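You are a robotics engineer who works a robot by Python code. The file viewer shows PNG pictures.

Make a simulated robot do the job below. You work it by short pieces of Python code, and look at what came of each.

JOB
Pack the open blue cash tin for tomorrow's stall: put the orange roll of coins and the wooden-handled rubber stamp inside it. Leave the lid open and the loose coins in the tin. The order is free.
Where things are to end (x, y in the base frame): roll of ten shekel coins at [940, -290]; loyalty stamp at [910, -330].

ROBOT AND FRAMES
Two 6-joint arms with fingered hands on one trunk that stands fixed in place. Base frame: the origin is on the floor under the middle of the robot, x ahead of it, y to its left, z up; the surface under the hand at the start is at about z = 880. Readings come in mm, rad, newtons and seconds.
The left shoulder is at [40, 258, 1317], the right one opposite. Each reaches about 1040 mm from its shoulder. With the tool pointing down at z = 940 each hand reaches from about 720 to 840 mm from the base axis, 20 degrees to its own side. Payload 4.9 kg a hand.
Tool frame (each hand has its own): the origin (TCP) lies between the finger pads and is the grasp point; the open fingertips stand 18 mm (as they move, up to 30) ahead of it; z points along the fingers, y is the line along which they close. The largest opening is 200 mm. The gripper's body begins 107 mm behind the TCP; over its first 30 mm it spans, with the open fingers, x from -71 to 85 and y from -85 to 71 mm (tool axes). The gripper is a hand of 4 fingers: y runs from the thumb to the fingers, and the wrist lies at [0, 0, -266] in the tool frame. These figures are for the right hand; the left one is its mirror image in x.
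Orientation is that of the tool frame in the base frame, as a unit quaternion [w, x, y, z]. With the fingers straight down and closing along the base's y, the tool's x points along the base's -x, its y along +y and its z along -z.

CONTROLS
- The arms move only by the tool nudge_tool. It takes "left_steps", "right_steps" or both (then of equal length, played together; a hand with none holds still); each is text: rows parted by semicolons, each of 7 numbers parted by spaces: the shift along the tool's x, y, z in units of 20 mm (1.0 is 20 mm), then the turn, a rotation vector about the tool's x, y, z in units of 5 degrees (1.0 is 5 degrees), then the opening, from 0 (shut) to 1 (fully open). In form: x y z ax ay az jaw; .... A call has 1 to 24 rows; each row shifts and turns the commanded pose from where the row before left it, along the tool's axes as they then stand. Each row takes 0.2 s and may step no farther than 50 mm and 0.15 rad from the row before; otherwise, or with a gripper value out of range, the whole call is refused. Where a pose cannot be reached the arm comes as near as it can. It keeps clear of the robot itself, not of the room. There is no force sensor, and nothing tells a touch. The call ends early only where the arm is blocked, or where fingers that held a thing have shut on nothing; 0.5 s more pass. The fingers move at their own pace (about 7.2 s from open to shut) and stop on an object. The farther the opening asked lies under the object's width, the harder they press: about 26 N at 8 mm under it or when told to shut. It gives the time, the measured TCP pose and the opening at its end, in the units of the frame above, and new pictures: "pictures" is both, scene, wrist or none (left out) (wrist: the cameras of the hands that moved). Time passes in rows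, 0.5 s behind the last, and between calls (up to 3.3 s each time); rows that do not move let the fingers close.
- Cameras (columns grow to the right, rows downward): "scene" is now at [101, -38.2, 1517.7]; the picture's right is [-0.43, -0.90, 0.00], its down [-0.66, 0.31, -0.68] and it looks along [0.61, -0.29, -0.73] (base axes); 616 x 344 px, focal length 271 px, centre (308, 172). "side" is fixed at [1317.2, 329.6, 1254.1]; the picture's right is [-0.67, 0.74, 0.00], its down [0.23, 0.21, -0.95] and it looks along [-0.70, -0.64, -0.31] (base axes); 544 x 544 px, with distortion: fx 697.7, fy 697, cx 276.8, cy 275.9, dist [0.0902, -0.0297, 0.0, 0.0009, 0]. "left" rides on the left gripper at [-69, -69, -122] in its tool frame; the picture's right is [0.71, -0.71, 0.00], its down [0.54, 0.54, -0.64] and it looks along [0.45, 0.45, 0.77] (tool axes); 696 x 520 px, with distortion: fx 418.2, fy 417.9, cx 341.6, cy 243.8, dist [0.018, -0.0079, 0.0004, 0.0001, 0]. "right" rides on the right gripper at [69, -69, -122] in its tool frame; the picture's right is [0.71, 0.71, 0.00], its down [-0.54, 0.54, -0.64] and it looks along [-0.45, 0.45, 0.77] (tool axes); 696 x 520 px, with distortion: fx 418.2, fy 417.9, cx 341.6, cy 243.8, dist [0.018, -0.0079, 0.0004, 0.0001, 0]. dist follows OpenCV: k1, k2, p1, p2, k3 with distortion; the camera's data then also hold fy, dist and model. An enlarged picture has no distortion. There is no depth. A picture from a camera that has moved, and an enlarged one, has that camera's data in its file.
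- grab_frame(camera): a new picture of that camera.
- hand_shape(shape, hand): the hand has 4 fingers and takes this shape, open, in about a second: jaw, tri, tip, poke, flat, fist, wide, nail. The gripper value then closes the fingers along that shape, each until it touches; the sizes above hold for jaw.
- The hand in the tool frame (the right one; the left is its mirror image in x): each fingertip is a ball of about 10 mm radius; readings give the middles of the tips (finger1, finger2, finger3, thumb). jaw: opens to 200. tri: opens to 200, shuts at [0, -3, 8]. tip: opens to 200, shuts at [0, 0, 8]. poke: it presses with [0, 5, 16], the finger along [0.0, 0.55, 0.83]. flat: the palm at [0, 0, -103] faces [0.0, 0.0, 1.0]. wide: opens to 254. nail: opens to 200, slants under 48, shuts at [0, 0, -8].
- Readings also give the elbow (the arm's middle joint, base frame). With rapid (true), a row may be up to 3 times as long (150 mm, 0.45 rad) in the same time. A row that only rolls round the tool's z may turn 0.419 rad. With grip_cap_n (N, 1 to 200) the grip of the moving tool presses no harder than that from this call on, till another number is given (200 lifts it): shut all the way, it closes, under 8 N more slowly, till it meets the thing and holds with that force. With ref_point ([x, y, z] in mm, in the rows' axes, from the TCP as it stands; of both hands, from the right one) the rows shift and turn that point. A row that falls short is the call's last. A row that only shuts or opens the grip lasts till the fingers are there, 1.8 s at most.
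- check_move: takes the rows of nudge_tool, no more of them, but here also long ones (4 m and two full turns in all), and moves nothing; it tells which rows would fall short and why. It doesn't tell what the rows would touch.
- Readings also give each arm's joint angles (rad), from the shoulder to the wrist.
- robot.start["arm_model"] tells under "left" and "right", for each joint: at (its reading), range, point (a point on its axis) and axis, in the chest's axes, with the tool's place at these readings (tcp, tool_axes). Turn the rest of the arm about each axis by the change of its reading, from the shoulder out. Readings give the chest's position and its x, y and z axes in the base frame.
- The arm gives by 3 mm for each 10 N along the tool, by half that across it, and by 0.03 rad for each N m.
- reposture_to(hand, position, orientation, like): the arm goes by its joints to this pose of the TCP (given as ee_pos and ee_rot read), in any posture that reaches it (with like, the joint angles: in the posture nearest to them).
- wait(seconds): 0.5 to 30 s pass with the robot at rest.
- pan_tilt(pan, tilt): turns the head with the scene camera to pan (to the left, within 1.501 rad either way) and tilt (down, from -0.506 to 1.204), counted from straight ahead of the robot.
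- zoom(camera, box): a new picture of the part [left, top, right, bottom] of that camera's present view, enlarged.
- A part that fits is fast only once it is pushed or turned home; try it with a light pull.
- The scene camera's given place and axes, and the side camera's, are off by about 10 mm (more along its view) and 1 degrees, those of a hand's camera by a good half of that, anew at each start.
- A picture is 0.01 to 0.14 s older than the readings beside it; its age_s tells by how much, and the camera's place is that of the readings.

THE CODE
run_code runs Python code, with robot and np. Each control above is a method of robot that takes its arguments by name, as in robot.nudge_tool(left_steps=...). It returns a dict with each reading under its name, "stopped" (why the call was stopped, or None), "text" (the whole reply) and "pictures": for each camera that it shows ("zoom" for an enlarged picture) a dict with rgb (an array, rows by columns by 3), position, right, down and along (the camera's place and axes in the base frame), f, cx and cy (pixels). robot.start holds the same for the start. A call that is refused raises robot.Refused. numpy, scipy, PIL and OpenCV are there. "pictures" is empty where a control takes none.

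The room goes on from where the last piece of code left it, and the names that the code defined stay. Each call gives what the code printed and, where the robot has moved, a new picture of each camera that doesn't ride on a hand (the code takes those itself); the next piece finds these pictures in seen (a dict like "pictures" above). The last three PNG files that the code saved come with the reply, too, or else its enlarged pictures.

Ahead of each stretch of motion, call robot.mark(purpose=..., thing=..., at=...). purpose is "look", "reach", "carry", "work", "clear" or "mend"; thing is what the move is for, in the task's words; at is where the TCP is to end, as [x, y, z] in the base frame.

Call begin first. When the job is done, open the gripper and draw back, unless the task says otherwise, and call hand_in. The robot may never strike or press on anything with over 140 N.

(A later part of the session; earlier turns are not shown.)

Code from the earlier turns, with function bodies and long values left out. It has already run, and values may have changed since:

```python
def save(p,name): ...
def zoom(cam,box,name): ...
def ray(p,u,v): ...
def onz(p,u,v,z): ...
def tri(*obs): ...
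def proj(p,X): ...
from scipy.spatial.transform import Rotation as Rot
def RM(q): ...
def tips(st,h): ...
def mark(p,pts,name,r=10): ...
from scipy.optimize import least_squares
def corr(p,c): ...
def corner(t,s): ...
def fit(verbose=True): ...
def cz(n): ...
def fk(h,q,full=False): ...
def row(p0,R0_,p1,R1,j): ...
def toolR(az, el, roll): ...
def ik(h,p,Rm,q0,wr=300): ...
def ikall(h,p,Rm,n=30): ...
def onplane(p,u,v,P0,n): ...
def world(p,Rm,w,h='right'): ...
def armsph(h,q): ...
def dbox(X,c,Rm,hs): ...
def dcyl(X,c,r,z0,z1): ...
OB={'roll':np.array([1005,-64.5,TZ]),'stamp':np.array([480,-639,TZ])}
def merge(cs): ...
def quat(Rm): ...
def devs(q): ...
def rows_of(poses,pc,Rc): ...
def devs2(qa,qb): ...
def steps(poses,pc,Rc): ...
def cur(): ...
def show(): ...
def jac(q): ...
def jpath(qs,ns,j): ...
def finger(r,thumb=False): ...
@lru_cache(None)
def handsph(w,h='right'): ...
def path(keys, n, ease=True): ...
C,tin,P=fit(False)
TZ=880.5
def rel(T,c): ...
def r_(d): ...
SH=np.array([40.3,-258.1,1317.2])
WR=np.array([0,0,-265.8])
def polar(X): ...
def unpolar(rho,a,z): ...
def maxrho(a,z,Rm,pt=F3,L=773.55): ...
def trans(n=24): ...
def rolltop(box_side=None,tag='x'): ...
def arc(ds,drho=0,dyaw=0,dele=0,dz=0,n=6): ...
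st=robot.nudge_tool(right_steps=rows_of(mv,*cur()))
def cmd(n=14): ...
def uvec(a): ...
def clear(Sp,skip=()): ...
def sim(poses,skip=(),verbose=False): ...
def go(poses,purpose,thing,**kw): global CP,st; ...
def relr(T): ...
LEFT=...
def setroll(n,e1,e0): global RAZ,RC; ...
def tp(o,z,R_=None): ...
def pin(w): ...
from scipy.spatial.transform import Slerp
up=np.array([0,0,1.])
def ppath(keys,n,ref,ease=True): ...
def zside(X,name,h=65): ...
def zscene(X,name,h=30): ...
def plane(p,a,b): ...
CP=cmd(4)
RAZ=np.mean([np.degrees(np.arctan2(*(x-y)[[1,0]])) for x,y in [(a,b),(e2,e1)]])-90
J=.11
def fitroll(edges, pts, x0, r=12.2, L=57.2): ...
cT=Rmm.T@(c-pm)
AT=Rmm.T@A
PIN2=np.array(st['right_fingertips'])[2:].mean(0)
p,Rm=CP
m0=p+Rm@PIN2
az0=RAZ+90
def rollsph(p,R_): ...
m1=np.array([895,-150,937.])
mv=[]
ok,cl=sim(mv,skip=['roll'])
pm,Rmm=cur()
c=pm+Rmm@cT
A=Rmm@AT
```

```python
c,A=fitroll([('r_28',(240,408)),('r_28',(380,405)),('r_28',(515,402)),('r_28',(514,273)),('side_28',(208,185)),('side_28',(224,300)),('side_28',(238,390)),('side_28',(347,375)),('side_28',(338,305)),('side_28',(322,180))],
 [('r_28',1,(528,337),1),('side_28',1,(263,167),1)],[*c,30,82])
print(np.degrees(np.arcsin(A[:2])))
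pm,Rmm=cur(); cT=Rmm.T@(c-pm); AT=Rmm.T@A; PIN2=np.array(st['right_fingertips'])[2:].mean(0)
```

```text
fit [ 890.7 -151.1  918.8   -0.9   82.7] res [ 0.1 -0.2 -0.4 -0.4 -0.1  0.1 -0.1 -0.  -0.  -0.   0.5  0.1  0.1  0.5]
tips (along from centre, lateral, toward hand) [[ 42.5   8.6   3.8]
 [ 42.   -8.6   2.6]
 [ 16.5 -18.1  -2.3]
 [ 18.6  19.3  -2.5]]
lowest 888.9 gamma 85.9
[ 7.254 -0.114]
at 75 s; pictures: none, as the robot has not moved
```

```python
p,Rm=CP; m0=p+Rm@PIN2; R1=toolR(5,9.8,138.5); sl=Slerp([0,1],Rot.from_matrix([Rm,R1]))
mv=[(m0-up*8.3*e-sl(e).as_matrix()@PIN2,sl(e).as_matrix(),J) for e in (.25,.55,.8,.95,1)]
pz=mv[-1][0]
mv+=[(pz+up*1,R1,.22),(pz+up*3,R1,.24),(pz+up*5.5,R1,.27),(pz+up*8,R1,.29),(pz+up*9,R1,.30)]
ok,cl=sim(mv,skip=['roll'],verbose=True); assert ok and cl['table']>=0
go(mv,'carry','orange roll of coins')
zside(c,'side_29',60)
zoom('right',[100,70,420,310],'r_29');
```

```text
[ 892.3 -149.1  951. ] [ 0.46 -0.16  0.    1.18  0.04 -0.32  0.84] 0.0 {'table': 20, 'tin': 57, 'lid': 157, 'paper': 387, 'stamp': 393, 'left': 158}
[ 892.1 -149.   948.5] [ 0.46 -0.16  0.    1.17  0.04 -0.3   0.83] 0.0 {'table': 17, 'tin': 57, 'lid': 157, 'paper': 386, 'stamp': 393, 'left': 162}
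[ 892.  -148.9  946.4] [ 0.46 -0.15  0.    1.17  0.04 -0.28  0.81] 0.0 {'table': 15, 'tin': 56, 'lid': 157, 'paper': 386, 'stamp': 393, 'left': 166}
[ 891.9 -148.8  945.1] [ 0.46 -0.15  0.    1.16  0.04 -0.26  0.8 ] 0.0 {'table': 14, 'tin': 56, 'lid': 157, 'paper': 386, 'stamp': 393, 'left': 168}
[ 891.9 -148.8  944.7] [ 0.46 -0.15  0.    1.16  0.04 -0.26  0.8 ] 0.0 {'table': 13, 'tin': 56, 'lid': 157, 'paper': 385, 'stamp': 393, 'left': 168}
[ 891.9 -148.8  945.7] [ 0.46 -0.15  0.    1.16  0.04 -0.26  0.8 ] 0.0 {'table': 6, 'tin': 49, 'lid': 151, 'paper': 386, 'stamp': 393, 'left': 168}
[ 891.9 -148.8  947.7] [ 0.46 -0.16  0.    1.17  0.04 -0.27  0.8 ] 0.0 {'table': 7, 'tin': 48, 'lid': 149, 'paper': 386, 'stamp': 393, 'left': 166}
[ 891.9 -148.8  950.2] [ 0.46 -0.16  0.    1.17  0.04 -0.28  0.8 ] 0.0 {'table': 8, 'tin': 47, 'lid': 148, 'paper': 386, 'stamp': 393, 'left': 164}
[ 891.9 -148.8  952.7] [ 0.46 -0.16  0.    1.18  0.04 -0.28  0.8 ] 0.0 {'table': 10, 'tin': 46, 'lid': 147, 'paper': 387, 'stamp': 393, 'left': 161}
[ 891.9 -148.8  953.7] [ 0.46 -0.16  0.    1.18  0.04 -0.29  0.81] 0.0 {'table': 10, 'tin': 45, 'lid': 146, 'paper': 387, 'stamp': 393, 'left': 160}
steps (np.float64(2.5), 0.012) ikerr 0.0 dq [0.   0.   0.   0.01 0.   0.02 0.02] qend [ 0.46 -0.16  0.    1.18  0.04 -0.29  0.81]
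{'table': 6, 'tin': 45, 'lid': 146, 'paper': 385, 'stamp': 393, 'left': 158}
every row is in reach
stopped None | t 77.0 | pos [892.0, -148.5, 953.3] | w 60.0 
 tips [[39.0, 0.3, 7.7], [-0.4, 37.8, 7.7], [-39.2, -0.2, 7.8], [-0.2, -38.9, 8.0]] 
 q [0.457, -0.159, 0.0, 1.185, 0.026, -0.288, 0.82]
["right joints allow a turn about the tool's z of: [2.094, -3.84]"]
 meas-cmd [ 0.1  0.3 -0.4] [-0.13  0.03 -0.11]
side_29 (544, 544, 3) 3173.6 615.7 -240.7
r_29 (517, 696, 3) 902.6 522.8 374.2
at 77 s; pictures: scene, side, side_29.png, r_29.png
```

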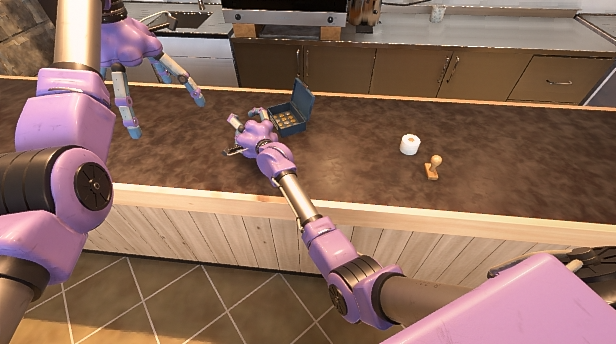

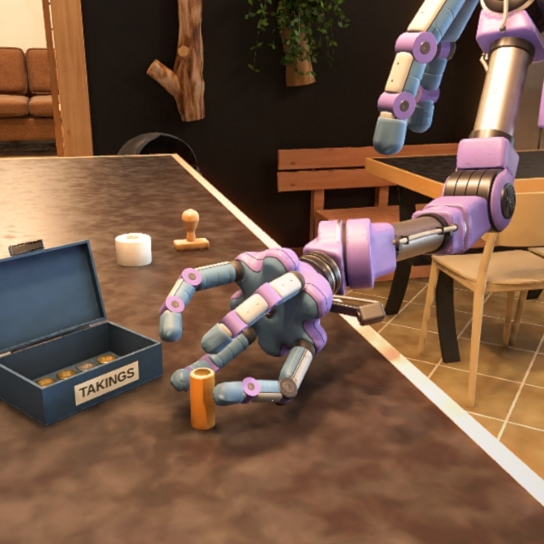

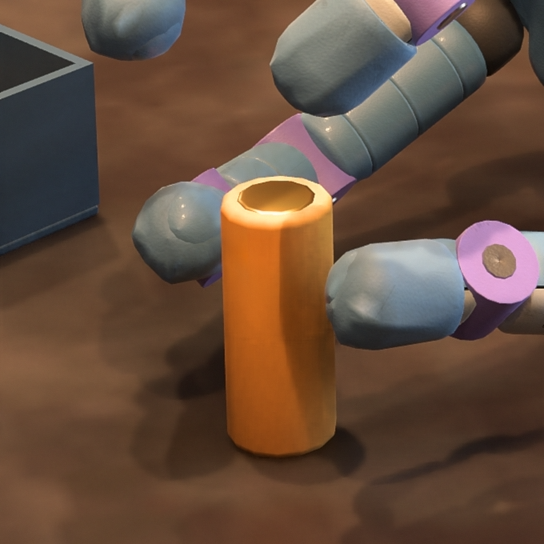

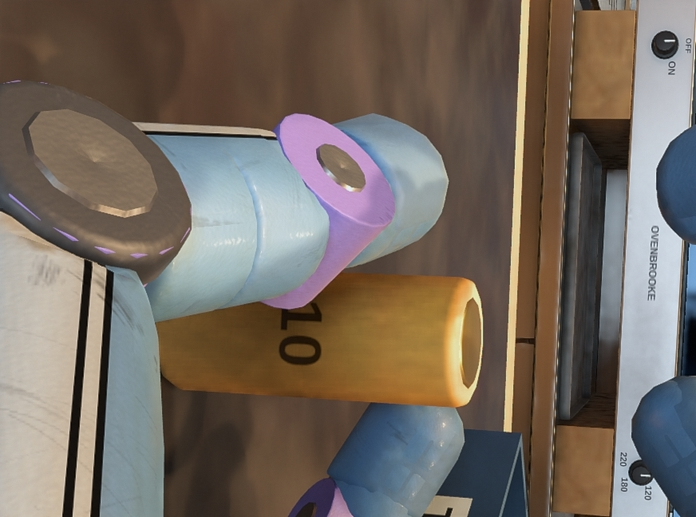

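```python
X,e=tri((cz('side_29'),276,196),(cz('r_29'),471,342)); print(X,e); ROLL=X.copy(); OB['roll']=np.array([*X[:2],TZ])
def clear(Sp,skip=()):
    X=Sp[:,:3];r=Sp[:,3];Rt=Rot.from_euler('z',tin[2],degrees=True).as_matrix();c=np.array([tin[0],tin[1],tin[6]+20.5]);o={}
    o['table']=(X[:,2]-TZ-r).min()
    o['tin']=min((dbox(X,c+Rt@np.array(a),Rt,np.array(b))-r).min() for a,b in [((73.5,0,0),(1,49.6,20.5)),((-73.5,0,0),(1,49.6,20.5)),((0,48.6,0),(74.5,1,20.5)),((0,-48.6,0),(74.5,1,20.5))])
    Rl=Rt@Rot.from_euler('x',15,degrees=True).as_matrix(); cl=c+Rt@np.array([0,-69,68.5])
    o['lid']=min((dbox(X,cl,Rl,np.array([74.5,5.5,50]))-r).min(),(dbox(X,cl+Rl@np.array([0,0,57]),Rl,np.array([25,6,8]))-r).min())
    o['paper']=(dcyl(X,np.array([603.3,-648.2]),30,TZ,927)-r).min()
    o['roll']=(dcyl(X,OB['roll'],12.3,OB['roll'][2],OB['roll'][2]+57.3)-r).min()
    o['stamp']=(dcyl(X,OB['stamp'],16,OB['stamp'][2],OB['stamp'][2]+77)-r).min()
    o['left']=(np.linalg.norm(X[:,None]-LEFT[None,:,:3],axis=2)-r[:,None]-LEFT[None,:,3]).min()
    return {k:round(float(v)) for k,v in o.items() if k not in skip}
A_=cz('sc_tin');D_=cz('r_tin');B_=cz('side_tin')
print('coins',tri((A_,288,250),(D_,314,194)),tri((A_,275,230),(D_,294,221)),tri((A_,309,221),(B_,124,410)),tri((A_,323,240),(B_,181,389)))
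for uv in [(240,240),(254,260),(268,280),(288,250),(275,230),(303,270),(323,240),(337,259)]: print(onz(A_,*uv,885.3).round(1),end=' ')
print()
for xy in [(940,-286),(940,-292),(940,-296)]:
  for az in [5,-5,-15,-25]:
    o=[]
    for el in [40,45,50]:
        Rm=toolR(az,el,135); p=np.array([*xy,933.5])-Rm@pin(30)
        o.append(([(c['tin'],c['lid']) for c in [clear(world(p,Rm,30)),clear(world(p+Rm@np.array([4,4,0]),Rm,52))]],round(np.linalg.norm(p+Rm@WR-SH))))
    print(xy,az,o)
```

```text
[ 890.2 -150.5  937.5] [0.1, 0.1]
coins (array([ 926.8, -310.7,  884.3]), [0.4, 0.4]) (array([ 952.2, -310.1,  885.6]), [0.4, 0.4]) (array([ 953.3, -338.3,  885.6]), [0.6, 0.6]) (array([ 926.6, -338.9,  885.6]), [0.4, 0.4])
[ 952.6 -282.1  885.3] [ 925.4 -283.2  885.3] [ 899.1 -284.3  885.3] [ 926.1 -310.4  885.3] [ 953.2 -310.3  885.3] [ 899.2 -311.7  885.3] [ 926.5 -338.6  885.3] [ 900.8 -339.3  885.3] 
(940, -286) 5 [([(2, 17), (0, 11)], 730), ([(2, 19), (0, 12)], 742), ([(2, 20), (0, 13)], 757)]
(940, -286) -5 [([(2, 27), (0, 21)], 728), ([(2, 28), (0, 22)], 741), ([(2, 29), (0, 23)], 756)]
(940, -286) -15 [([(2, 36), (0, 30)], 734), ([(2, 36), (0, 30)], 746), ([(3, 34), (0, 27)], 760)]
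(940, -286) -25 [([(2, 36), (0, 30)], 748), ([(2, 34), (0, 27)], 758), ([(3, 31), (0, 24)], 771)]
(940, -292) 5 [([(3, 11), (0, 5)], 730), ([(4, 13), (0, 6)], 742), ([(5, 14), (1, 8)], 757)]
(940, -292) -5 [([(2, 21), (0, 15)], 728), ([(4, 23), (0, 16)], 741), ([(5, 24), (0, 17)], 756)]
(940, -292) -15 [([(2, 30), (0, 24)], 734), ([(3, 30), (1, 24)], 746), ([(4, 28), (1, 22)], 760)]
(940, -292) -25 [([(2, 30), (1, 24)], 747), ([(3, 28), (1, 21)], 758), ([(4, 26), (1, 18)], 770)]
(940, -296) 5 [([(4, 8), (2, 1)], 730), ([(6, 9), (2, 2)], 743), ([(7, 10), (2, 4)], 757)]
(940, -296) -5 [([(3, 18), (1, 11)], 729), ([(5, 19), (2, 12)], 741), ([(6, 20), (2, 14)], 756)]
(940, -296) -15 [([(3, 26), (1, 20)], 734), ([(4, 26), (2, 20)], 746), ([(6, 24), (2, 18)], 760)]
(940, -296) -25 [([(3, 26), (1, 20)], 747), ([(4, 24), (2, 17)], 758), ([(5, 22), (3, 14)], 770)]
at 77 s; pictures: none, as the robot has not moved
```

```python
R2=toolR(5,48,132.5); fw=uvec(5); lf=uvec(95)
p2=np.array([*ROLL[:2],928.3])+0.3*fw-R2@pin(38)
p,Rm=CP; ref=pin(58); mv=ppath([(p+Rm@ref,Rm,.30),(p2+R2@ref,R2,.28)],11,ref)
ok,cl=sim(mv); assert ok and cl['roll']>=3
go(mv,'reach','orange roll of coins')
T=tips(st,'right'); print(rel(T,ROLL))
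zside(ROLL,'side_30',50); mark(cz('side_30'),T,'side_30.png')
zoom('right',[215,95,495,305],'r_30'); print(proj(cz('r_30'),ROLL),proj(cz('side_30'),ROLL))
```

```text
steps (np.float64(1.3), 0.081) ikerr 0.0 dq [0.05 0.   0.   0.05 0.03 0.12 0.03] qend [ 0.81 -0.15  0.    0.99  0.24 -1.26  1.09]
{'table': 12, 'tin': 43, 'lid': 142, 'paper': 388, 'roll': 3, 'stamp': 393, 'left': 63}
every row is in reach
stopped None | t 79.6 | pos [899.1, -148.7, 948.2] | w 54.8 
 tips [[36.3, -0.1, 8.2], [0.2, 36.7, 7.8], [-38.4, -0.2, 8.1], [-1.0, -36.9, 8.8]] 
 q [0.808, -0.152, 0.0, 0.991, 0.244, -1.262, 1.086]
["right joints allow a turn about the tool's z of: [1.92, -4.014]"]
 meas-cmd [-1.   0.   0.1] [-0.2   0.09  0.34]
[[ 32.5  28.  958.3]
 [ 34.6 -23.4 960.6]
 [ -4.8 -27.3 924.8]
 [ -6.   25.  923. ]]
side_30 (544, 544, 3) 3807.4 684.3 -251.1
r_30 (517, 696, 3) 1030.8 315.1 366.3
[271.059 331.741] [276.758 272.782]
at 80 s; pictures: scene, side, side_30.png, r_30.png
```

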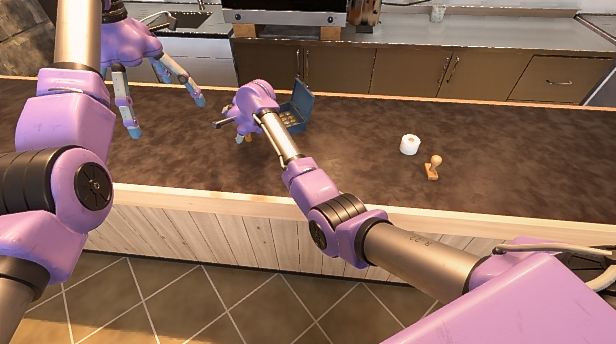

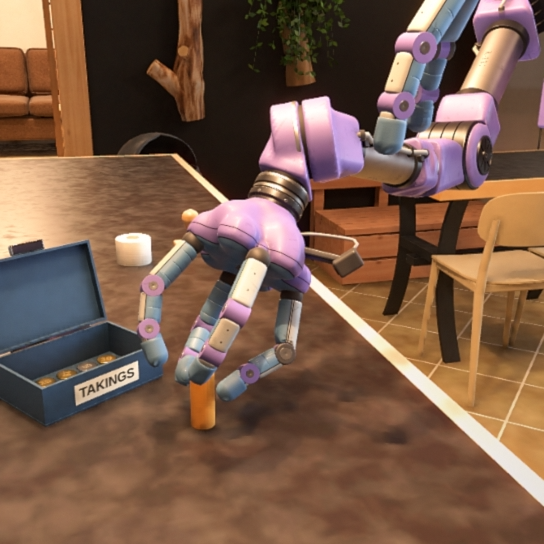

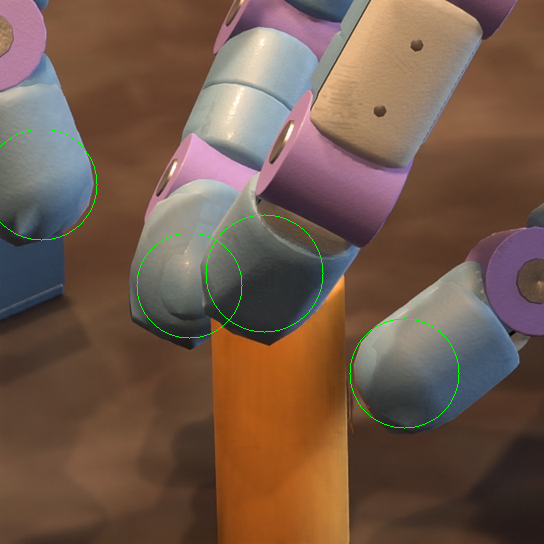

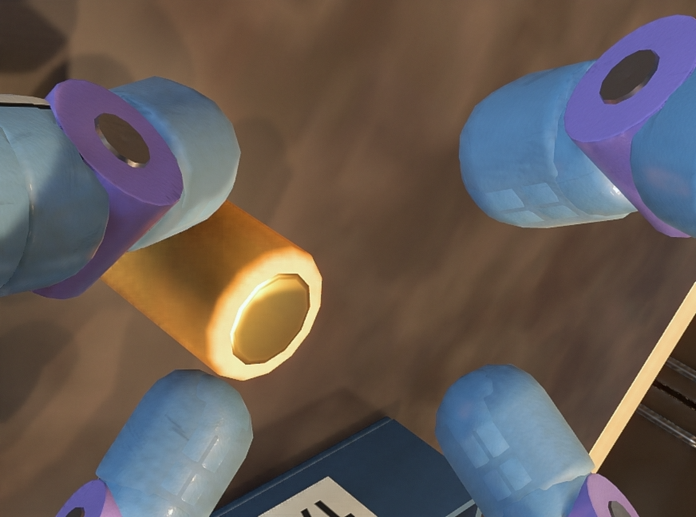

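```python
def handcam(n,p,R_):
    # the same enlarged picture, with the camera put on a given tool pose
    pm,Rmm=cur(); q=dict(cz(n)); D=R_@Rmm.T
    q['position']=p+D@(q['position']-pm)
    for k in ('right','down','along'): q[k]=D@q[k]
    return q
Sd=cz('side_30'); so=np.array([(266,280),(38,186),(187,288),(408,375)]); ft=np.array(st['right_fingertips'])
for lab,(p,R_) in [('meas',cur()),('cmd',CP),('fk',fk('right',st['right_joint angles']))]:
    Hd=handcam('r_30',p,R_); T_=p+ft@R_.T
    def r_(d):
        a=np.mean([proj(Sd,t+d) for t in T_],0)-so.mean(0); b=proj(Hd,ROLL-d)-np.array([271,318])
        return np.r_[a*700/Sd['f'],b*175/Hd['f']]
    s=least_squares(r_,np.zeros(3)); print(lab,s.x,s.fun,rel((p+s.x+R_@pin(38))[None],ROLL),'hand cam only',rel((p+R_@pin(38))[None],onz(Hd,271,318,937.5)))
```

```text
meas [-0.482 -1.463 -0.221] [-0.721 -1.031  0.685  0.998] [[ -1.4  -1.4 928.2]] hand cam only [[ -0.7  -2.8 928.4]]
cmd [-1.54  -1.485 -0.128] [-0.744 -1.063  0.714  1.025] [[ -1.4  -1.3 928.2]] hand cam only [[ -0.6  -2.9 928.3]]
fk [-0.439 -1.289 -0.099] [-0.729 -1.043  0.695  1.008] [[ -1.4  -1.4 928.2]] hand cam only [[ -0.6  -2.9 928.3]]
at 80 s; pictures: none, as the robot has not moved
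```

```python
p,Rm=CP; p=p+1.4*fw+1.9*lf; J=.115
go([(p,Rm,.27),(p,Rm,.25),(p,Rm,J)],'reach','orange roll of coins',grip_cap_n=11)
T=tips(st,'right'); print(rel(T,ROLL),np.linalg.norm(T[2]-T[3]))
zoom('right',[100,70,420,310],'r_31')
zside(ROLL-[0,0,20],'side_31',60);
```

```text
stopped None | t 81.7 | pos [899.2, -146.0, 948.7] | w 34.7 
 tips [[17.3, 0.1, 2.9], [0.1, 16.2, 3.3], [-28.1, 1.9, 8.5], [0.1, -23.9, 6.8]] 
 q [0.813, -0.155, 0.0, 0.981, 0.239, -1.253, 1.086]
["right joints allow a turn about the tool's z of: [1.92, -4.014]"]
 meas-cmd [-2.2  0.7  0.6] [-0.06 -0.    0.11]
[[ 20.   16.4 954.4]
 [ 20.5  -7.1 954.3]
 [  2.  -18.3 930.6]
 [  0.8  19.9 931.9]] 38.25924724821439
r_31 (517, 696, 3) 902.6 522.8 374.2
side_31 (544, 544, 3) 3173.6 610.9 -245.1
at 82 s; pictures: scene, side, r_31.png, side_31.png
```

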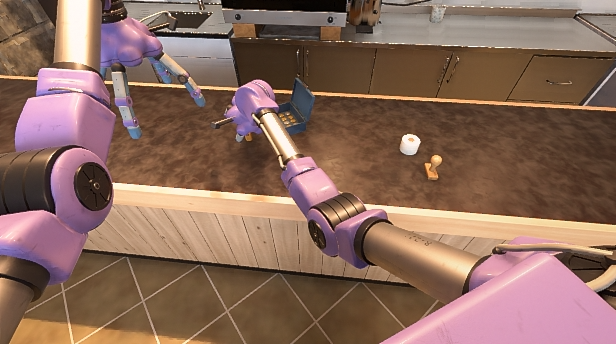

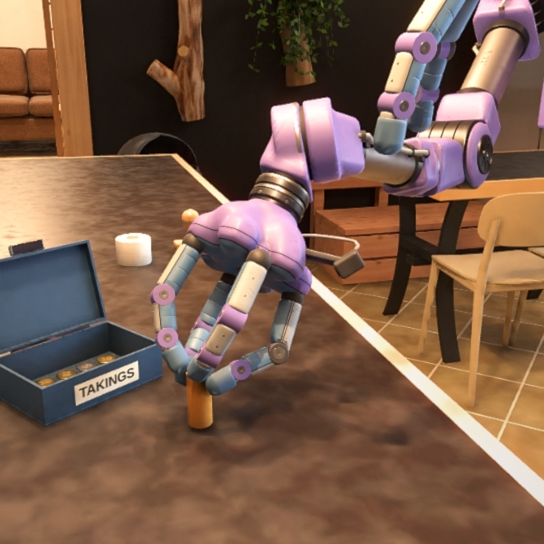

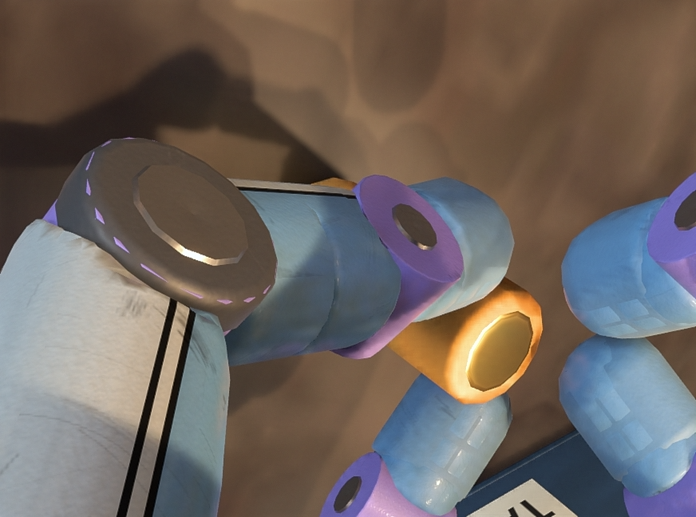

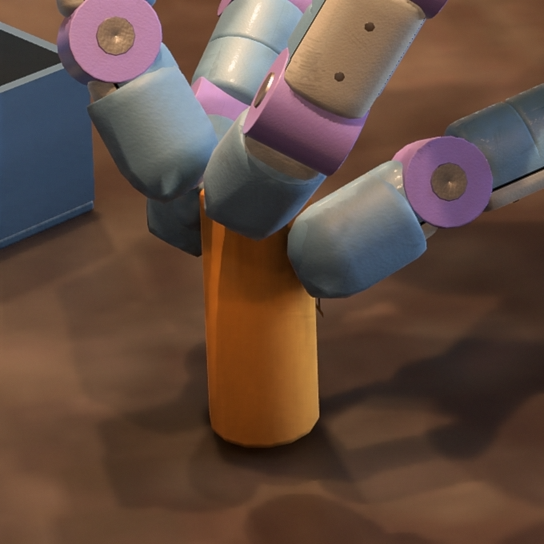

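```python
c,A=fitroll([('r_31',(393,353)),('r_31',(455,398)),('r_31',(512,281)),('side_31',(202,205)),('side_31',(206,320)),('side_31',(210,420)),('side_31',(319,415)),('side_31',(316,310))],
 [('r_31',1,(501,351),1),('side_31',-1,(264,424),.4)],[890,-150,911,0,87])
pm,Rmm=cur(); cT=Rmm.T@(c-pm); AT=Rmm.T@A; bT=cT-28.6*AT
p,Rm=CP; b0=p+Rm@bT; R3=toolR(-10,48,132.5)
mv=ppath([(b0,Rm,J),(b0+[3,-8,25],toolR(4,48,132.5),J),([910,-205,935],toolR(-2,48,132.5),J),([932,-272,937],toolR(-8,48,132.5),J),([939.5,-295,926],R3,J)],20,bT)
ok,cl=sim(mv,skip=['roll']); rc=[clear(rollsph(p_,R_))['tin'] for p_,R_,_ in mv]; print(rc)
assert ok and min(rc)>=5
go(mv,'carry','orange roll of coins')
T=tips(st,'right'); pm,Rmm=cur(); c=pm+Rmm@cT; A=Rmm@AT; print(c,A,np.linalg.norm(T[2]-T[3]))
zside(c-[0,0,25],'side_32',70); mark(cz('side_32'),[c+28.6*A,c-28.6*A],'side_32.png',1)
zoom('right',[100,40,460,310],'r_32'); zscene(c-[0,0,35],'sc_32');
```

```text
fit [ 893.9 -150.4  910.3   41.9   88.1] res [-0.1 -0.3 -0.3 -0.1 -0.1 -0.2 -0.1 -0.3 -0.  -0.   0.  -0.1]
tips (along from centre, lateral, toward hand) [[ 44.8  15.2 -15.6]
 [ 44.3  -8.3 -15.3]
 [ 19.9 -18.4   2.9]
 [ 21.9  19.8   2.8]]
lowest 881.3 gamma 43.5
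steps (np.float64(12.5), 0.022) ikerr 0.0 dq [0.01 0.01 0.   0.03 0.01 0.02 0.02] qend [ 1.02  0.    0.    0.74  0.21 -1.22  1.27]
{'table': 43, 'tin': 46, 'lid': 42, 'paper': 374, 'stamp': 357, 'left': 60}
every row is in reach
[96, 95, 93, 89, 85, 78, 69, 60, 50, 41, 31, 22, 14, 10, 10, 12, 14, 16, 18, 20]
stopped None | t 86.1 | pos [946.2, -290.9, 993.6] | w 35.3 
 tips [[13.4, 0.2, 0.6], [-0.6, 13.1, 1.1], [-27.5, 1.3, 8.4], [0.0, -25.3, 7.0]] 
 q [1.018, 0.005, 0.0, 0.747, 0.213, -1.227, 1.272]
["right joints allow a turn about the tool's z of: [1.745, -4.189]"]
 meas-cmd [-0.3  0.9  0.6] [0.16 0.14 0.28]
[ 939.91  -293.642  955.188] [0.031 0.011 0.999] 38.28537579807726
side_32 (544, 544, 3) 2725.5 1048.7 -23.8
r_32 (517, 696, 3) 802.9 465.1 390.0
sc_32 (344, 616, 3) 1555.8 471.4 504.5
at 86 s; pictures: scene, side, side_32.png, r_32.png, sc_32.png
```

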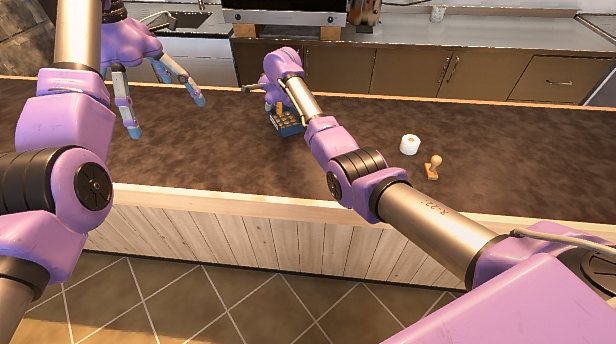

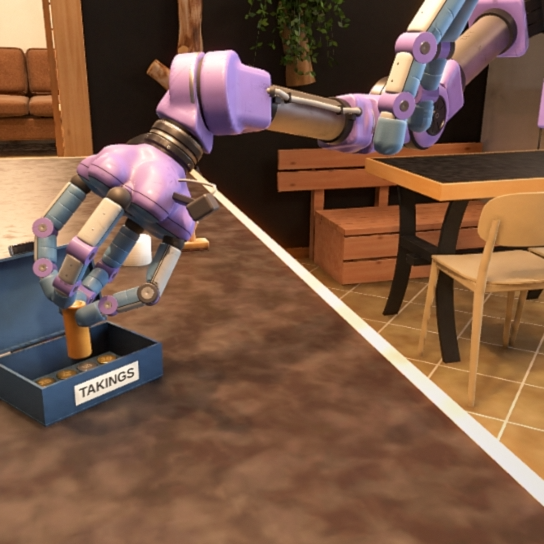

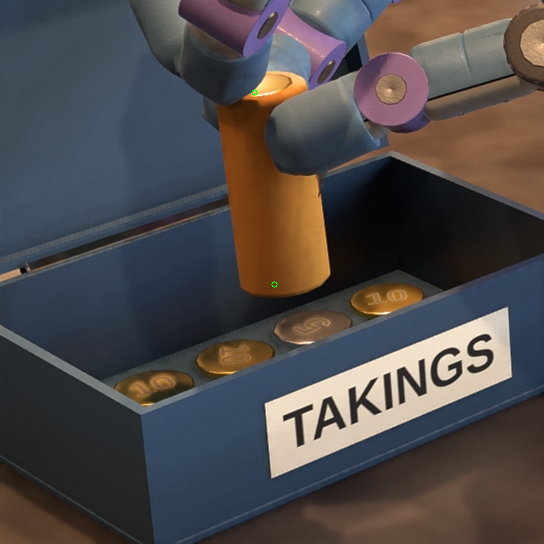

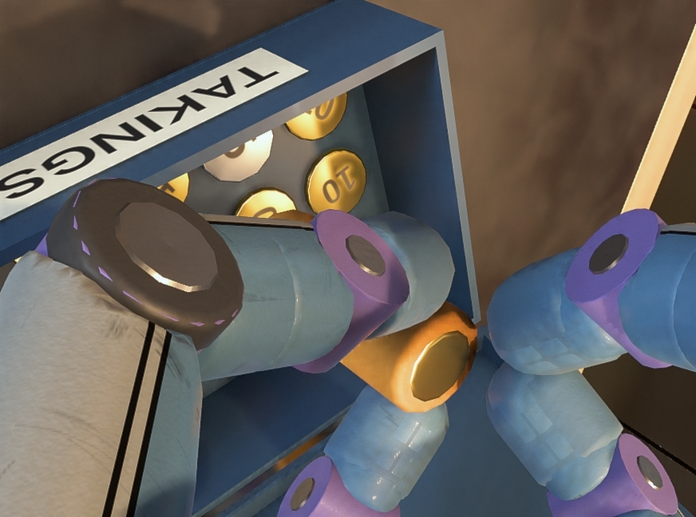

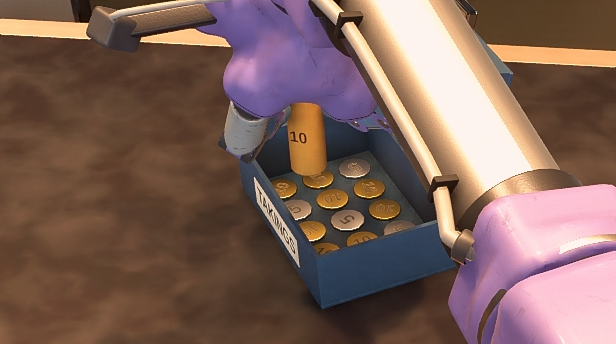

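```python
c,A=fitroll([('r_32',(343,363)),('r_32',(398,406)),('r_32',(452,305)),('side_32',(218,112)),('side_32',(229,200)),('side_32',(238,280)),('side_32',(330,272)),('side_32',(321,200)),('side_32',(308,85)),('sc_32',(290,165)),('sc_32',(327,163)),('sc_32',(322,108))],
 [('r_32',1,(440,366),1),('side_32',-1,(284,277),1),('sc_32',-1,(308.5,165),1)],[*c,0,88])
print('foot',c-28.6*A,np.degrees(np.arcsin(A[:2])))
print('coins',tri((cz('r_32'),337,180),(cz('sc_32'),318,178)),onz(cz('r_32'),337,180,885.3),onz(cz('r_32'),239,150,885.3))
print('corner',onz(cz('r_32'),443,32,921.9),corner(tin,(1,1,1)))
```

```text
fit [ 938.  -291.7  957.1  -70.    88.2] res [ 0.3 -0.1 -0.7  0.1 -0.1 -0.1 -0.  -0.4 -0.7  0.2  0.  -1.   0.7  0.1  0.2  0.7  0.1 -0.2]
tips (along from centre, lateral, toward hand) [[ 42.1  12.6 -15. ]
 [ 42.2  -6.5 -14.8]
 [ 18.9 -18.5   0.4]
 [ 18.3  19.8   0.9]]
lowest 928.1 gamma 42.8
foot [ 937.659 -290.8    928.534] [ 0.622 -1.711]
coins (array([ 979.3, -309.2,  884.9]), [0.2, 0.2]) [ 978.999 -308.742  885.3  ] [ 951.301 -285.843  885.3  ]
corner [ 998.204 -260.676  921.9  ] [ 999.265 -259.419  921.888]
at 86 s; pictures: none, as the robot has not moved
```

```python
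p,Rm=CP; dlt=np.array([1.6,-4.5,-42.8]); tu=Rm@np.array([1,1,0])/2**.5
mv=[(p+dlt*np.array([min(1,1.5*e),min(1,1.5*e),e]),Rm,J) for e in (.08,.24,.44,.63,.79,.9,.97,1,1)]
pz=mv[-1][0]
mv+=[(pz+tu*d,Rm,j) for d,j in [(1.2,.21),(3,.23),(5,.25),(6.5,.27),(7,.275)]]
ok,cl=sim(mv,skip=['roll']); assert ok and cl['tin']>=0
go(mv,'carry','orange roll of coins')
zside([939,-300,925],'side_33',70)
zoom('right',[100,40,460,310],'r_33'); zscene([939,-300,915],'sc_33');
```

```text
steps (np.float64(8.7), 0.0) ikerr 0.0 dq [0.01 0.   0.   0.02 0.01 0.03 0.01] qend [ 1.04  0.01  0.    0.6   0.16 -1.07  1.24]
{'table': 38, 'tin': 0, 'lid': 17, 'paper': 360, 'stamp': 348, 'left': 161}
every row is in reach
stopped None | t 89.6 | pos [954.0, -296.5, 954.3] | w 55.1 
 tips [[37.2, 0.8, 8.3], [-0.5, 37.1, 8.5], [-37.1, -0.3, 8.4], [0.6, -37.6, 7.9]] 
 q [1.054, 0.012, 0.0, 0.579, 0.161, -1.07, 1.234]
["right joints allow a turn about the tool's z of: [1.745, -4.189]"]
 meas-cmd [ 0.7  0.4 -0.6] [0.16 0.14 0.28]
side_33 (544, 544, 3) 2725.5 1056.3 -35.2
r_33 (517, 696, 3) 802.9 465.1 390.0
sc_33 (344, 616, 3) 1555.8 459.9 504.5
at 90 s; pictures: scene, side, side_33.png, r_33.png, sc_33.png
```

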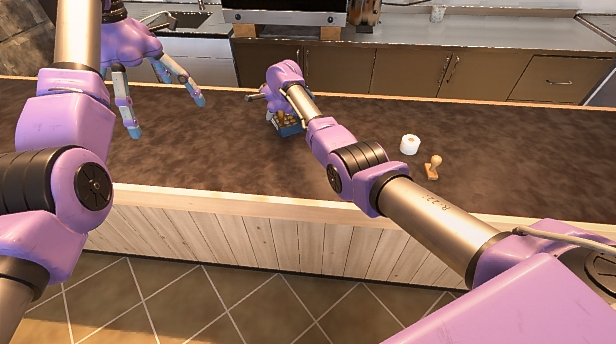

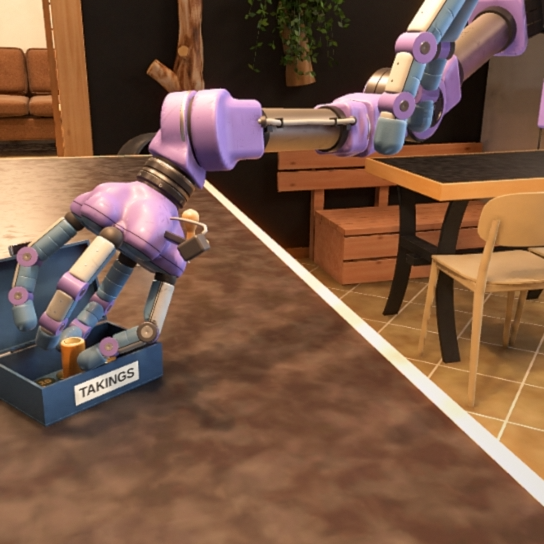

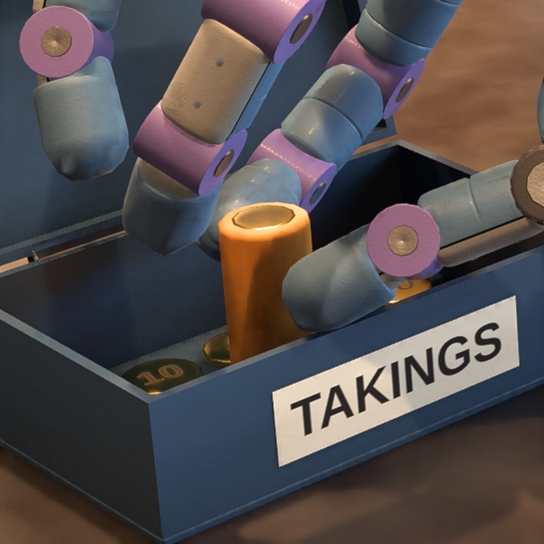

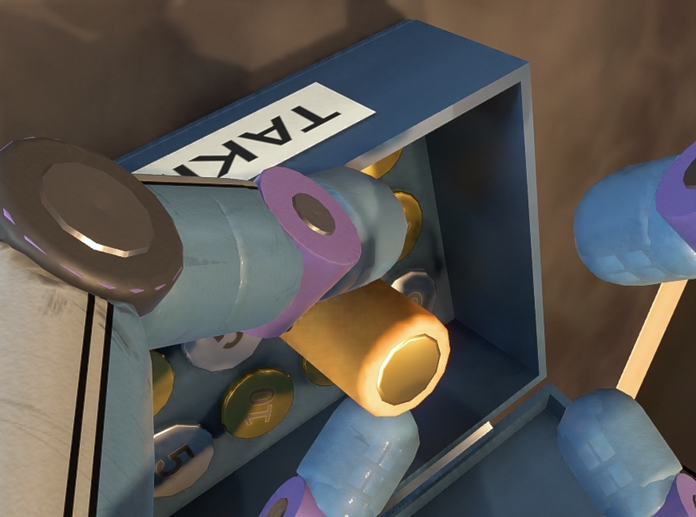

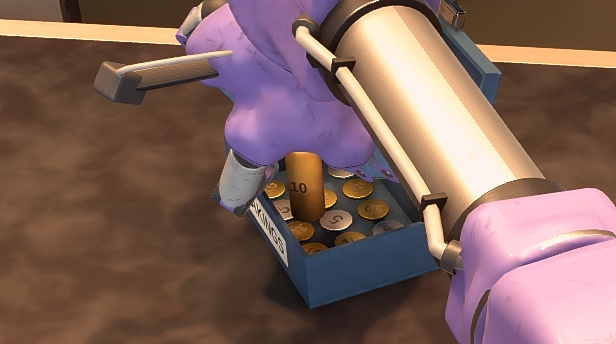

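```python
X,e=tri((cz('side_33'),263,217),(cz('r_33'),408,370)); print(X,e); OB['roll']=np.array([*X[:2],885.3]); ROLL=X
E=cz('sc_stamp');F=cz('side_stamp')
cs=[tri((E,297,211),(F,325,271)),tri((E,319,293),(F,487,255)),tri((E,376,292),(F,470,236))]; print(cs)
b1=onz(F,329,307,TZ);b2=onz(F,484,295,TZ);b3=onz(E,318,309,TZ);b4=onz(E,366,311,TZ); print(b1,b2,b3,b4,np.degrees(np.arctan2(*(b1-b2)[[1,0]])),np.degrees(np.arctan2(*(b3-b4)[[1,0]]))-90)
l1=onz(E,294,228,886);l2=onz(E,316,304,886);print(np.degrees(np.arctan2(*(l1-l2)[[1,0]])),np.degrees(np.arctan2(*(cs[0][0]-cs[1][0])[[1,0]])))
KN=np.array([479.5,-639.6,942.5]); KT=np.array([909,-332.5,947.5]); T8_=np.array([0,0,7.])
qn=np.array(st['right_joint angles'])
for el in [40,45,50,55]:
    for az in [-70,-75,-80,-85]:
        R_=toolR(az,el,135); q,e=ik('right',KN-R_@T8_,R_,[0,.8,0,2,0,-2,2.5]); print('pick',el,az,q.round(2),round(e,1))
    for az in [-35,-40,-45,-50]:
        R_=toolR(az,el,135); p_=KT-R_@T8_; q,e=ik('right',p_,R_,qn); print('   place',el,az,q.round(2),round(np.linalg.norm(p_+R_@WR-SH)),clear(world(p_,R_,46),['stamp','paper','table']))
```

```text
[ 940.9 -297.9  942.5] [0.2, 0.2]
[(array([ 513.7, -641.7,  896.1]), [0.6, 0.6]), (array([ 460.4, -610.8,  897.5]), [1.1, 1.1]), (array([ 447. , -636.3,  898.5]), [0.1, 0.1])]
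[ 508.479 -646.997  880.5  ] [ 456.697 -618.06   880.5  ] [ 460.249 -616.267  880.5  ] [ 448.399 -638.717  880.5  ] -29.197236034945032 -27.825870733852618
-28.743690388633617 -30.102470607065545
pick 40 -70 [-0.2   0.99  0.    2.04  0.76 -2.02  3.  ] 1.5
pick 40 -75 [-0.11  0.85  0.    2.    0.72 -2.15  3.  ] 3.2
pick 40 -80 [-0.03  0.73  0.    1.94  0.66 -2.24  3.  ] 8.6
pick 40 -85 [ 0.04  0.64  0.    1.88  0.58 -2.31  3.  ] 16.9
   place 40 -35 [ 0.84 -0.07  0.    0.88 -0.28 -1.23  1.9 ] 726 {'tin': -8, 'lid': -6, 'roll': 8, 'left': 116}
   place 40 -40 [ 0.9  -0.09  0.    0.79 -0.35 -1.26  2.03] 737 {'tin': -8, 'lid': -5, 'roll': 6, 'left': 104}
   place 40 -45 [ 0.96 -0.1   0.    0.66 -0.42 -1.29  2.17] 750 {'tin': -8, 'lid': -4, 'roll': 4, 'left': 94}
   place 40 -50 [ 1.07 -0.12  0.    0.48 -0.48 -1.31  2.33] 764 {'tin': -8, 'lid': -2, 'roll': 1, 'left': 88}
pick 45 -70 [-0.17  1.04  0.    2.02  0.9  -2.02  3.  ] 5.8
pick 45 -75 [-0.08  0.9   0.    1.97  0.86 -2.15  3.  ] 10.3
pick 45 -80 [ 0.    0.78  0.    1.92  0.79 -2.25  3.  ] 18.1
pick 45 -85 [ 0.07  0.68  0.    1.85  0.71 -2.31  3.  ] 28.3
   place 45 -35 [ 0.9  -0.05  0.    0.82 -0.17 -1.3   1.88] 733 {'tin': -5, 'lid': -9, 'roll': 9, 'left': 123}
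   place 45 -40 [ 0.96 -0.07  0.    0.72 -0.24 -1.32  2.01] 744 {'tin': -5, 'lid': -8, 'roll': 7, 'left': 112}
   place 45 -45 [ 1.02 -0.09  0.    0.6  -0.3  -1.34  2.15] 756 {'tin': -5, 'lid': -7, 'roll': 5, 'left': 104}
   place 45 -50 [ 1.14 -0.1   0.    0.39 -0.37 -1.32  2.3 ] 769 {'tin': -5, 'lid': -5, 'roll': 2, 'left': 98}
pick 50 -70 [-0.16  1.13  0.    1.99  1.05 -1.98  3.  ] 7.3
pick 50 -75 [-0.06  0.97  0.    1.94  1.01 -2.13  3.  ] 14.6
pick 50 -80 [ 0.02  0.84  0.    1.89  0.94 -2.24  3.  ] 25.3
pick 50 -85 [ 0.09  0.74  0.    1.82  0.85 -2.3   3.  ] 37.5
   place 50 -35 [ 0.97 -0.04  0.    0.73 -0.07 -1.36  1.87] 743 {'tin': -2, 'lid': -11, 'roll': 10, 'left': 134}
   place 50 -40 [ 1.03 -0.05  0.    0.63 -0.13 -1.37  2.  ] 753 {'tin': -2, 'lid': -10, 'roll': 8, 'left': 124}
   place 50 -45 [ 1.1  -0.07  0.    0.49 -0.2  -1.36  2.13] 763 {'tin': -2, 'lid': -9, 'roll': 5, 'left': 117}
   place 50 -50 [ 1.27 -0.08  0.    0.17 -0.3  -1.27  2.29] 775 {'tin': -2, 'lid': -8, 'roll': 3, 'left': 112}
pick 55 -70 [-0.18  1.24  0.    1.97  1.2  -1.89  3.  ] 5.1
pick 55 -75 [-0.06  1.06  0.    1.92  1.16 -2.08  3.  ] 15.0
pick 55 -80 [ 0.03  0.94  0.    1.86  1.11 -2.18  3.  ] 28.6
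pick 55 -85 [ 0.1   0.84  0.    1.79  1.03 -2.26  3.  ] 43.1
   place 55 -35 [ 1.06 -0.02  0.    0.61  0.01 -1.4   1.87] 755 {'tin': 2, 'lid': -13, 'roll': 11, 'left': 147}
   place 55 -40 [ 1.12 -0.04  0.    0.49 -0.05 -1.38  1.99] 763 {'tin': 2, 'lid': -13, 'roll': 9, 'left': 139}
   place 55 -45 [ 1.25 -0.05  0.    0.25 -0.14 -1.31  2.12] 773 {'tin': 2, 'lid': -12, 'roll': 6, 'left': 133}
   place 55 -50 [ 1.29 -0.06  0.    0.17 -0.18 -1.31  2.23] 783 {'tin': 2, 'lid': -11, 'roll': 4, 'left': 129}
at 90 s; pictures: none, as the robot has not moved
```

```python
def clear3(Sp):
    X=Sp[:,:3];r=Sp[:,3];Rt=Rot.from_euler('z',tin[2],degrees=True).as_matrix();c=np.array([tin[0],tin[1],tin[6]+20.5])
    a=min((dbox(X,c+Rt@np.array(a),Rt,np.array(b))-r).min() for a,b in [((73.5,0,0),(1,49.6,20.5)),((-73.5,0,0),(1,49.6,20.5)),((0,48.6,0),(74.5,1,20.5)),((0,-48.6,0),(74.5,1,20.5))])
    Rl=Rt@Rot.from_euler('x',15,degrees=True).as_matrix(); cl=c+Rt@np.array([0,-69,68.5])
    b=min((dbox(X,cl,Rl,np.array([74.5,5.5,50]))-r).min(),(dbox(X,cl+Rl@np.array([0,0,57]),Rl,np.array([25,6,8]))-r).min())
    return np.array([a,b,(dcyl(X,OB['roll'],12.3,OB['roll'][2],OB['roll'][2]+57.3)-r).min()])
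out=[]; KT=np.array([907,-331,947.5])
for el in [42,46,50,53,56]:
  for az in [-30,-34,-38,-42,-46]:
    for ro in range(-40,200,10):
        R_=toolR(az,el,ro); p_=KT-R_@T8_; d=np.linalg.norm(p_+R_@WR-SH)
        if d>769: continue
        c3=np.minimum(clear3(world(p_,R_,44)),clear3(world(p_,R_,28))); out.append((round(c3.min(),1),el,az,ro,c3.round(1),round(d)))
out.sort(key=lambda t:-t[0])
for o in out[:25]: print(o)
print([o for o in out if o[3]>60][:6])
```

```text
(np.float64(1.7), 50, -38, 20, array([2.1, 2.3, 1.7]), 747)
(np.float64(1.6), 50, -42, 110, array([5.1, 1.6, 2.1]), 755)
(np.float64(1.4), 50, -34, 20, array([3.6, 3.1, 1.4]), 739)
(np.float64(1.1), 50, -46, 110, array([4.4, 1.1, 2.9]), 764)
(np.float64(1.0), 50, -42, 20, array([1. , 1.6, 2.1]), 755)
(np.float64(0.9), 53, -34, 20, array([6.2, 1.4, 0.9]), 746)
(np.float64(0.8), 53, -30, 20, array([3.9, 0.8, 0.8]), 740)
(np.float64(0.7), 50, -30, 20, array([1.5, 0.7, 1.3]), 733)
(np.float64(0.5), 53, -38, 20, array([4.7, 0.5, 1.2]), 753)
(np.float64(0.3), 56, -30, 20, array([6.2, 0.9, 0.3]), 748)
(np.float64(0.2), 46, -42, 110, array([0.2, 2.3, 2.6]), 748)
(np.float64(0.1), 46, -46, 110, array([0.1, 3.8, 3.3]), 758)
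(np.float64(-0.1), 46, -30, 30, array([ 0.8, -0.1,  5.8]), 724)
(np.float64(-0.1), 50, -46, 20, array([-0.1,  1.1,  2.9]), 764)
(np.float64(-0.2), 56, -34, 20, array([ 8.3, -0.2,  0.5]), 754)
(np.float64(-0.3), 46, -34, 20, array([-0.3,  4.3,  2. ]), 731)
(np.float64(-0.3), 53, -38, 110, array([ 9.2, -0.3,  1.2]), 753)
(np.float64(-0.3), 53, -42, 20, array([ 3.3, -0.3,  1.8]), 761)
(np.float64(-0.3), 53, -42, 110, array([ 8.3, -0.3,  1.8]), 761)
(np.float64(-0.4), 46, -34, 30, array([-0.4, -0.4,  6.1]), 731)
(np.float64(-0.4), 46, -34, 120, array([ 3.4, -0.4,  6.1]), 731)
(np.float64(-0.4), 46, -46, 120, array([ 2.3, -0.4,  8.3]), 758)
(np.float64(-0.6), 46, -38, 120, array([ 2.9, -0.6,  6.7]), 739)
(np.float64(-0.6), 46, -42, 120, array([ 2.5, -0.6,  7.4]), 748)
(np.float64(-0.7), 50, -38, 110, array([ 5.6, -0.7,  1.7]), 747)
[(np.float64(1.6), 50, -42, 110, array([5.1, 1.6, 2.1]), 755), (np.float64(1.1), 50, -46, 110, array([4.4, 1.1, 2.9]), 764), (np.float64(0.2), 46, -42, 110, array([0.2, 2.3, 2.6]), 748), (np.float64(0.1), 46, -46, 110, array([0.1, 3.8, 3.3]), 758), (np.float64(-0.3), 53, -38, 110, array([ 9.2, -0.3,  1.2]), 753), (np.float64(-0.3), 53, -42, 110, array([ 8.3, -0.3,  1.8]), 761)]
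at 90 s; pictures: none, as the robot has not moved
```

```python
def baseclear(x,y,yaw):
    u,v=uvec(yaw),uvec(yaw+90); c=np.array([x,y,895.]); Rt=Rot.from_euler('z',tin[2],degrees=True).as_matrix()
    K=np.array([(c+a*30.5*u+b*14.8*v-[tin[0],tin[1],0])@Rt for a in(-1,1) for b in(-1,1)])
    wall=min(72.5-abs(K[:,0]).max(),47.6-abs(K[:,1]).max())
    rl=dbox(np.array([[*OB['roll'][:2],895.]]),c,np.array([u,v,[0,0,1]]).T,np.array([30.5,14.8,10]))[0]-12.3
    return round(wall,1),round(rl,1)
for x,y in [(907,-328),(904,-330),(904,-327),(901,-328),(900,-325),(897,-328)]:
    out=[]; KT=np.array([x,y,947.5])
    for el in [48,51,54,57]:
      for az in [-36,-40,-44]:
        for ro in [0,10,15,20,25,90,100,105,110,115]:
            R_=toolR(az,el,ro); p_=KT-R_@T8_; d=np.linalg.norm(p_+R_@WR-SH)
            if d>769: continue
            c3=np.minimum(clear3(world(p_,R_,42)),clear3(world(p_,R_,28))); out.append((float(round(c3.min(),1)),el,az,ro,c3.round(1).tolist(),round(d)))
    out.sort(key=lambda t:-t[0]); print(x,y,[(yw,[float(v) for v in baseclear(x,y,yw)]) for yw in (-10,-4,1.5,8)]); print('   ',out[:2],[o for o in out if o[3]>60][:1])
for el in [50,54]:
  for az in [-66,-70,-74]:
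    for ro in [15,105]:
        R_=toolR(az,el,ro); q,e=ik('right',KN-R_@T8_,R_,[0,.8,0,2,.8,-2,3-np.radians(135-ro)]); print('pick',el,az,ro,q.round(2),round(e,1),clear(world(KN-R_@T8_,R_,60),['tin','lid','roll','left']))
```

```text
907 -328 [(-10, [10.6, 8.4]), (-4, [13.5, 5.3]), (1.5, [16.4, 2.7]), (8, [13.0, 0.3])]
    [(3.3, 48, -40, 115, [3.5, 3.9, 3.3], 747), (3.3, 48, -44, 115, [3.3, 3.7, 3.8], 756)] [(3.3, 48, -40, 115, [3.5, 3.9, 3.3], 747)]
904 -330 [(-10, [8.7, 10.9]), (-4, [11.6, 7.9]), (1.5, [14.4, 5.6]), (8, [11.1, 3.5])]
    [(2.8, 48, -44, 110, [2.8, 4.1, 3.2], 753), (2.3, 48, -40, 110, [3.1, 2.3, 2.7], 744)] [(2.8, 48, -44, 110, [2.8, 4.1, 3.2], 753)]
904 -327 [(-10, [11.7, 8.0]), (-4, [14.6, 5.0]), (1.5, [17.4, 2.8]), (8, [14.1, 1.1])]
    [(3.4, 48, -36, 115, [3.8, 4.3, 3.4], 736), (3.4, 48, -40, 115, [3.4, 5.0, 3.6], 744)] [(3.4, 48, -36, 115, [3.8, 4.3, 3.4], 736)]
901 -328 [(-10, [10.7, 9.8]), (-4, [13.7, 7.1]), (1.5, [16.5, 5.2]), (8, [13.2, 3.9])]
    [(3.5, 48, -36, 115, [4.0, 3.5, 4.6], 733), (3.5, 48, -40, 115, [3.5, 4.1, 4.9], 741)] [(3.5, 48, -36, 115, [4.0, 3.5, 4.6], 733)]
900 -325 [(-10, [13.2, 7.4]), (-4, [14.3, 5.0]), (1.5, [15.6, 3.5]), (8, [14.1, 2.9])]
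    [(4.0, 51, -44, 115, [5.4, 4.9, 4.0], 755), (3.7, 51, -40, 115, [5.9, 5.2, 3.7], 746)] [(4.0, 51, -44, 115, [5.4, 4.9, 4.0], 755)]
897 -328 [(-10, [10.1, 11.4]), (-4, [11.2, 9.1]), (1.5, [12.5, 7.7]), (8, [11.0, 7.0])]
    [(4.4, 51, -40, 110, [6.1, 4.9, 4.4], 743), (4.3, 51, -44, 110, [5.6, 4.3, 4.4], 752)] [(4.4, 51, -40, 110, [6.1, 4.9, 4.4], 743)]
pick 50 -66 15 [-0.35  1.45  0.    2.04  1.11 -1.69  0.99] 0.0 {'table': 22, 'paper': 45, 'stamp': 4}
pick 50 -66 105 [-0.35  1.44  0.    2.04  1.11 -1.7   2.56] 0.0 {'table': 26, 'paper': 45, 'stamp': 4}
pick 50 -70 15 [-0.21  1.21  0.    2.02  1.08 -1.92  0.96] 0.0 {'table': 22, 'paper': 43, 'stamp': 4}
pick 50 -70 105 [-0.21  1.21  0.    2.02  1.08 -1.92  2.53] 0.0 {'table': 26, 'paper': 43, 'stamp': 4}
pick 50 -74 15 [-0.13  1.08  0.    1.99  1.07 -2.07  0.99] 0.0 {'table': 22, 'paper': 41, 'stamp': 4}
pick 50 -74 105 [-0.13  1.08  0.    1.99  1.07 -2.07  2.56] 0.0 {'table': 26, 'paper': 41, 'stamp': 4}
pick 54 -66 15 [-0.39  1.57  0.    2.01  1.21 -1.58  0.98] 2.0 {'table': 26, 'paper': 44, 'stamp': 6}
pick 54 -66 105 [-0.39  1.57  0.    2.01  1.21 -1.58  2.55] 1.9 {'table': 28, 'paper': 44, 'stamp': 6}
pick 54 -70 15 [-0.22  1.3   0.    1.99  1.19 -1.85  0.95] 0.0 {'table': 26, 'paper': 42, 'stamp': 6}
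pick 54 -70 105 [-0.22  1.29  0.    1.99  1.19 -1.86  2.52] 0.0 {'table': 28, 'paper': 42, 'stamp': 6}
pick 54 -74 15 [-0.13  1.16  0.    1.97  1.18 -2.02  0.98] 0.0 {'table': 26, 'paper': 41, 'stamp': 6}
pick 54 -74 105 [-0.13  1.15  0.    1.97  1.18 -2.02  2.56] 0.0 {'table': 28, 'paper': 41, 'stamp': 6}
at 90 s; pictures: none, as the robot has not moved
```

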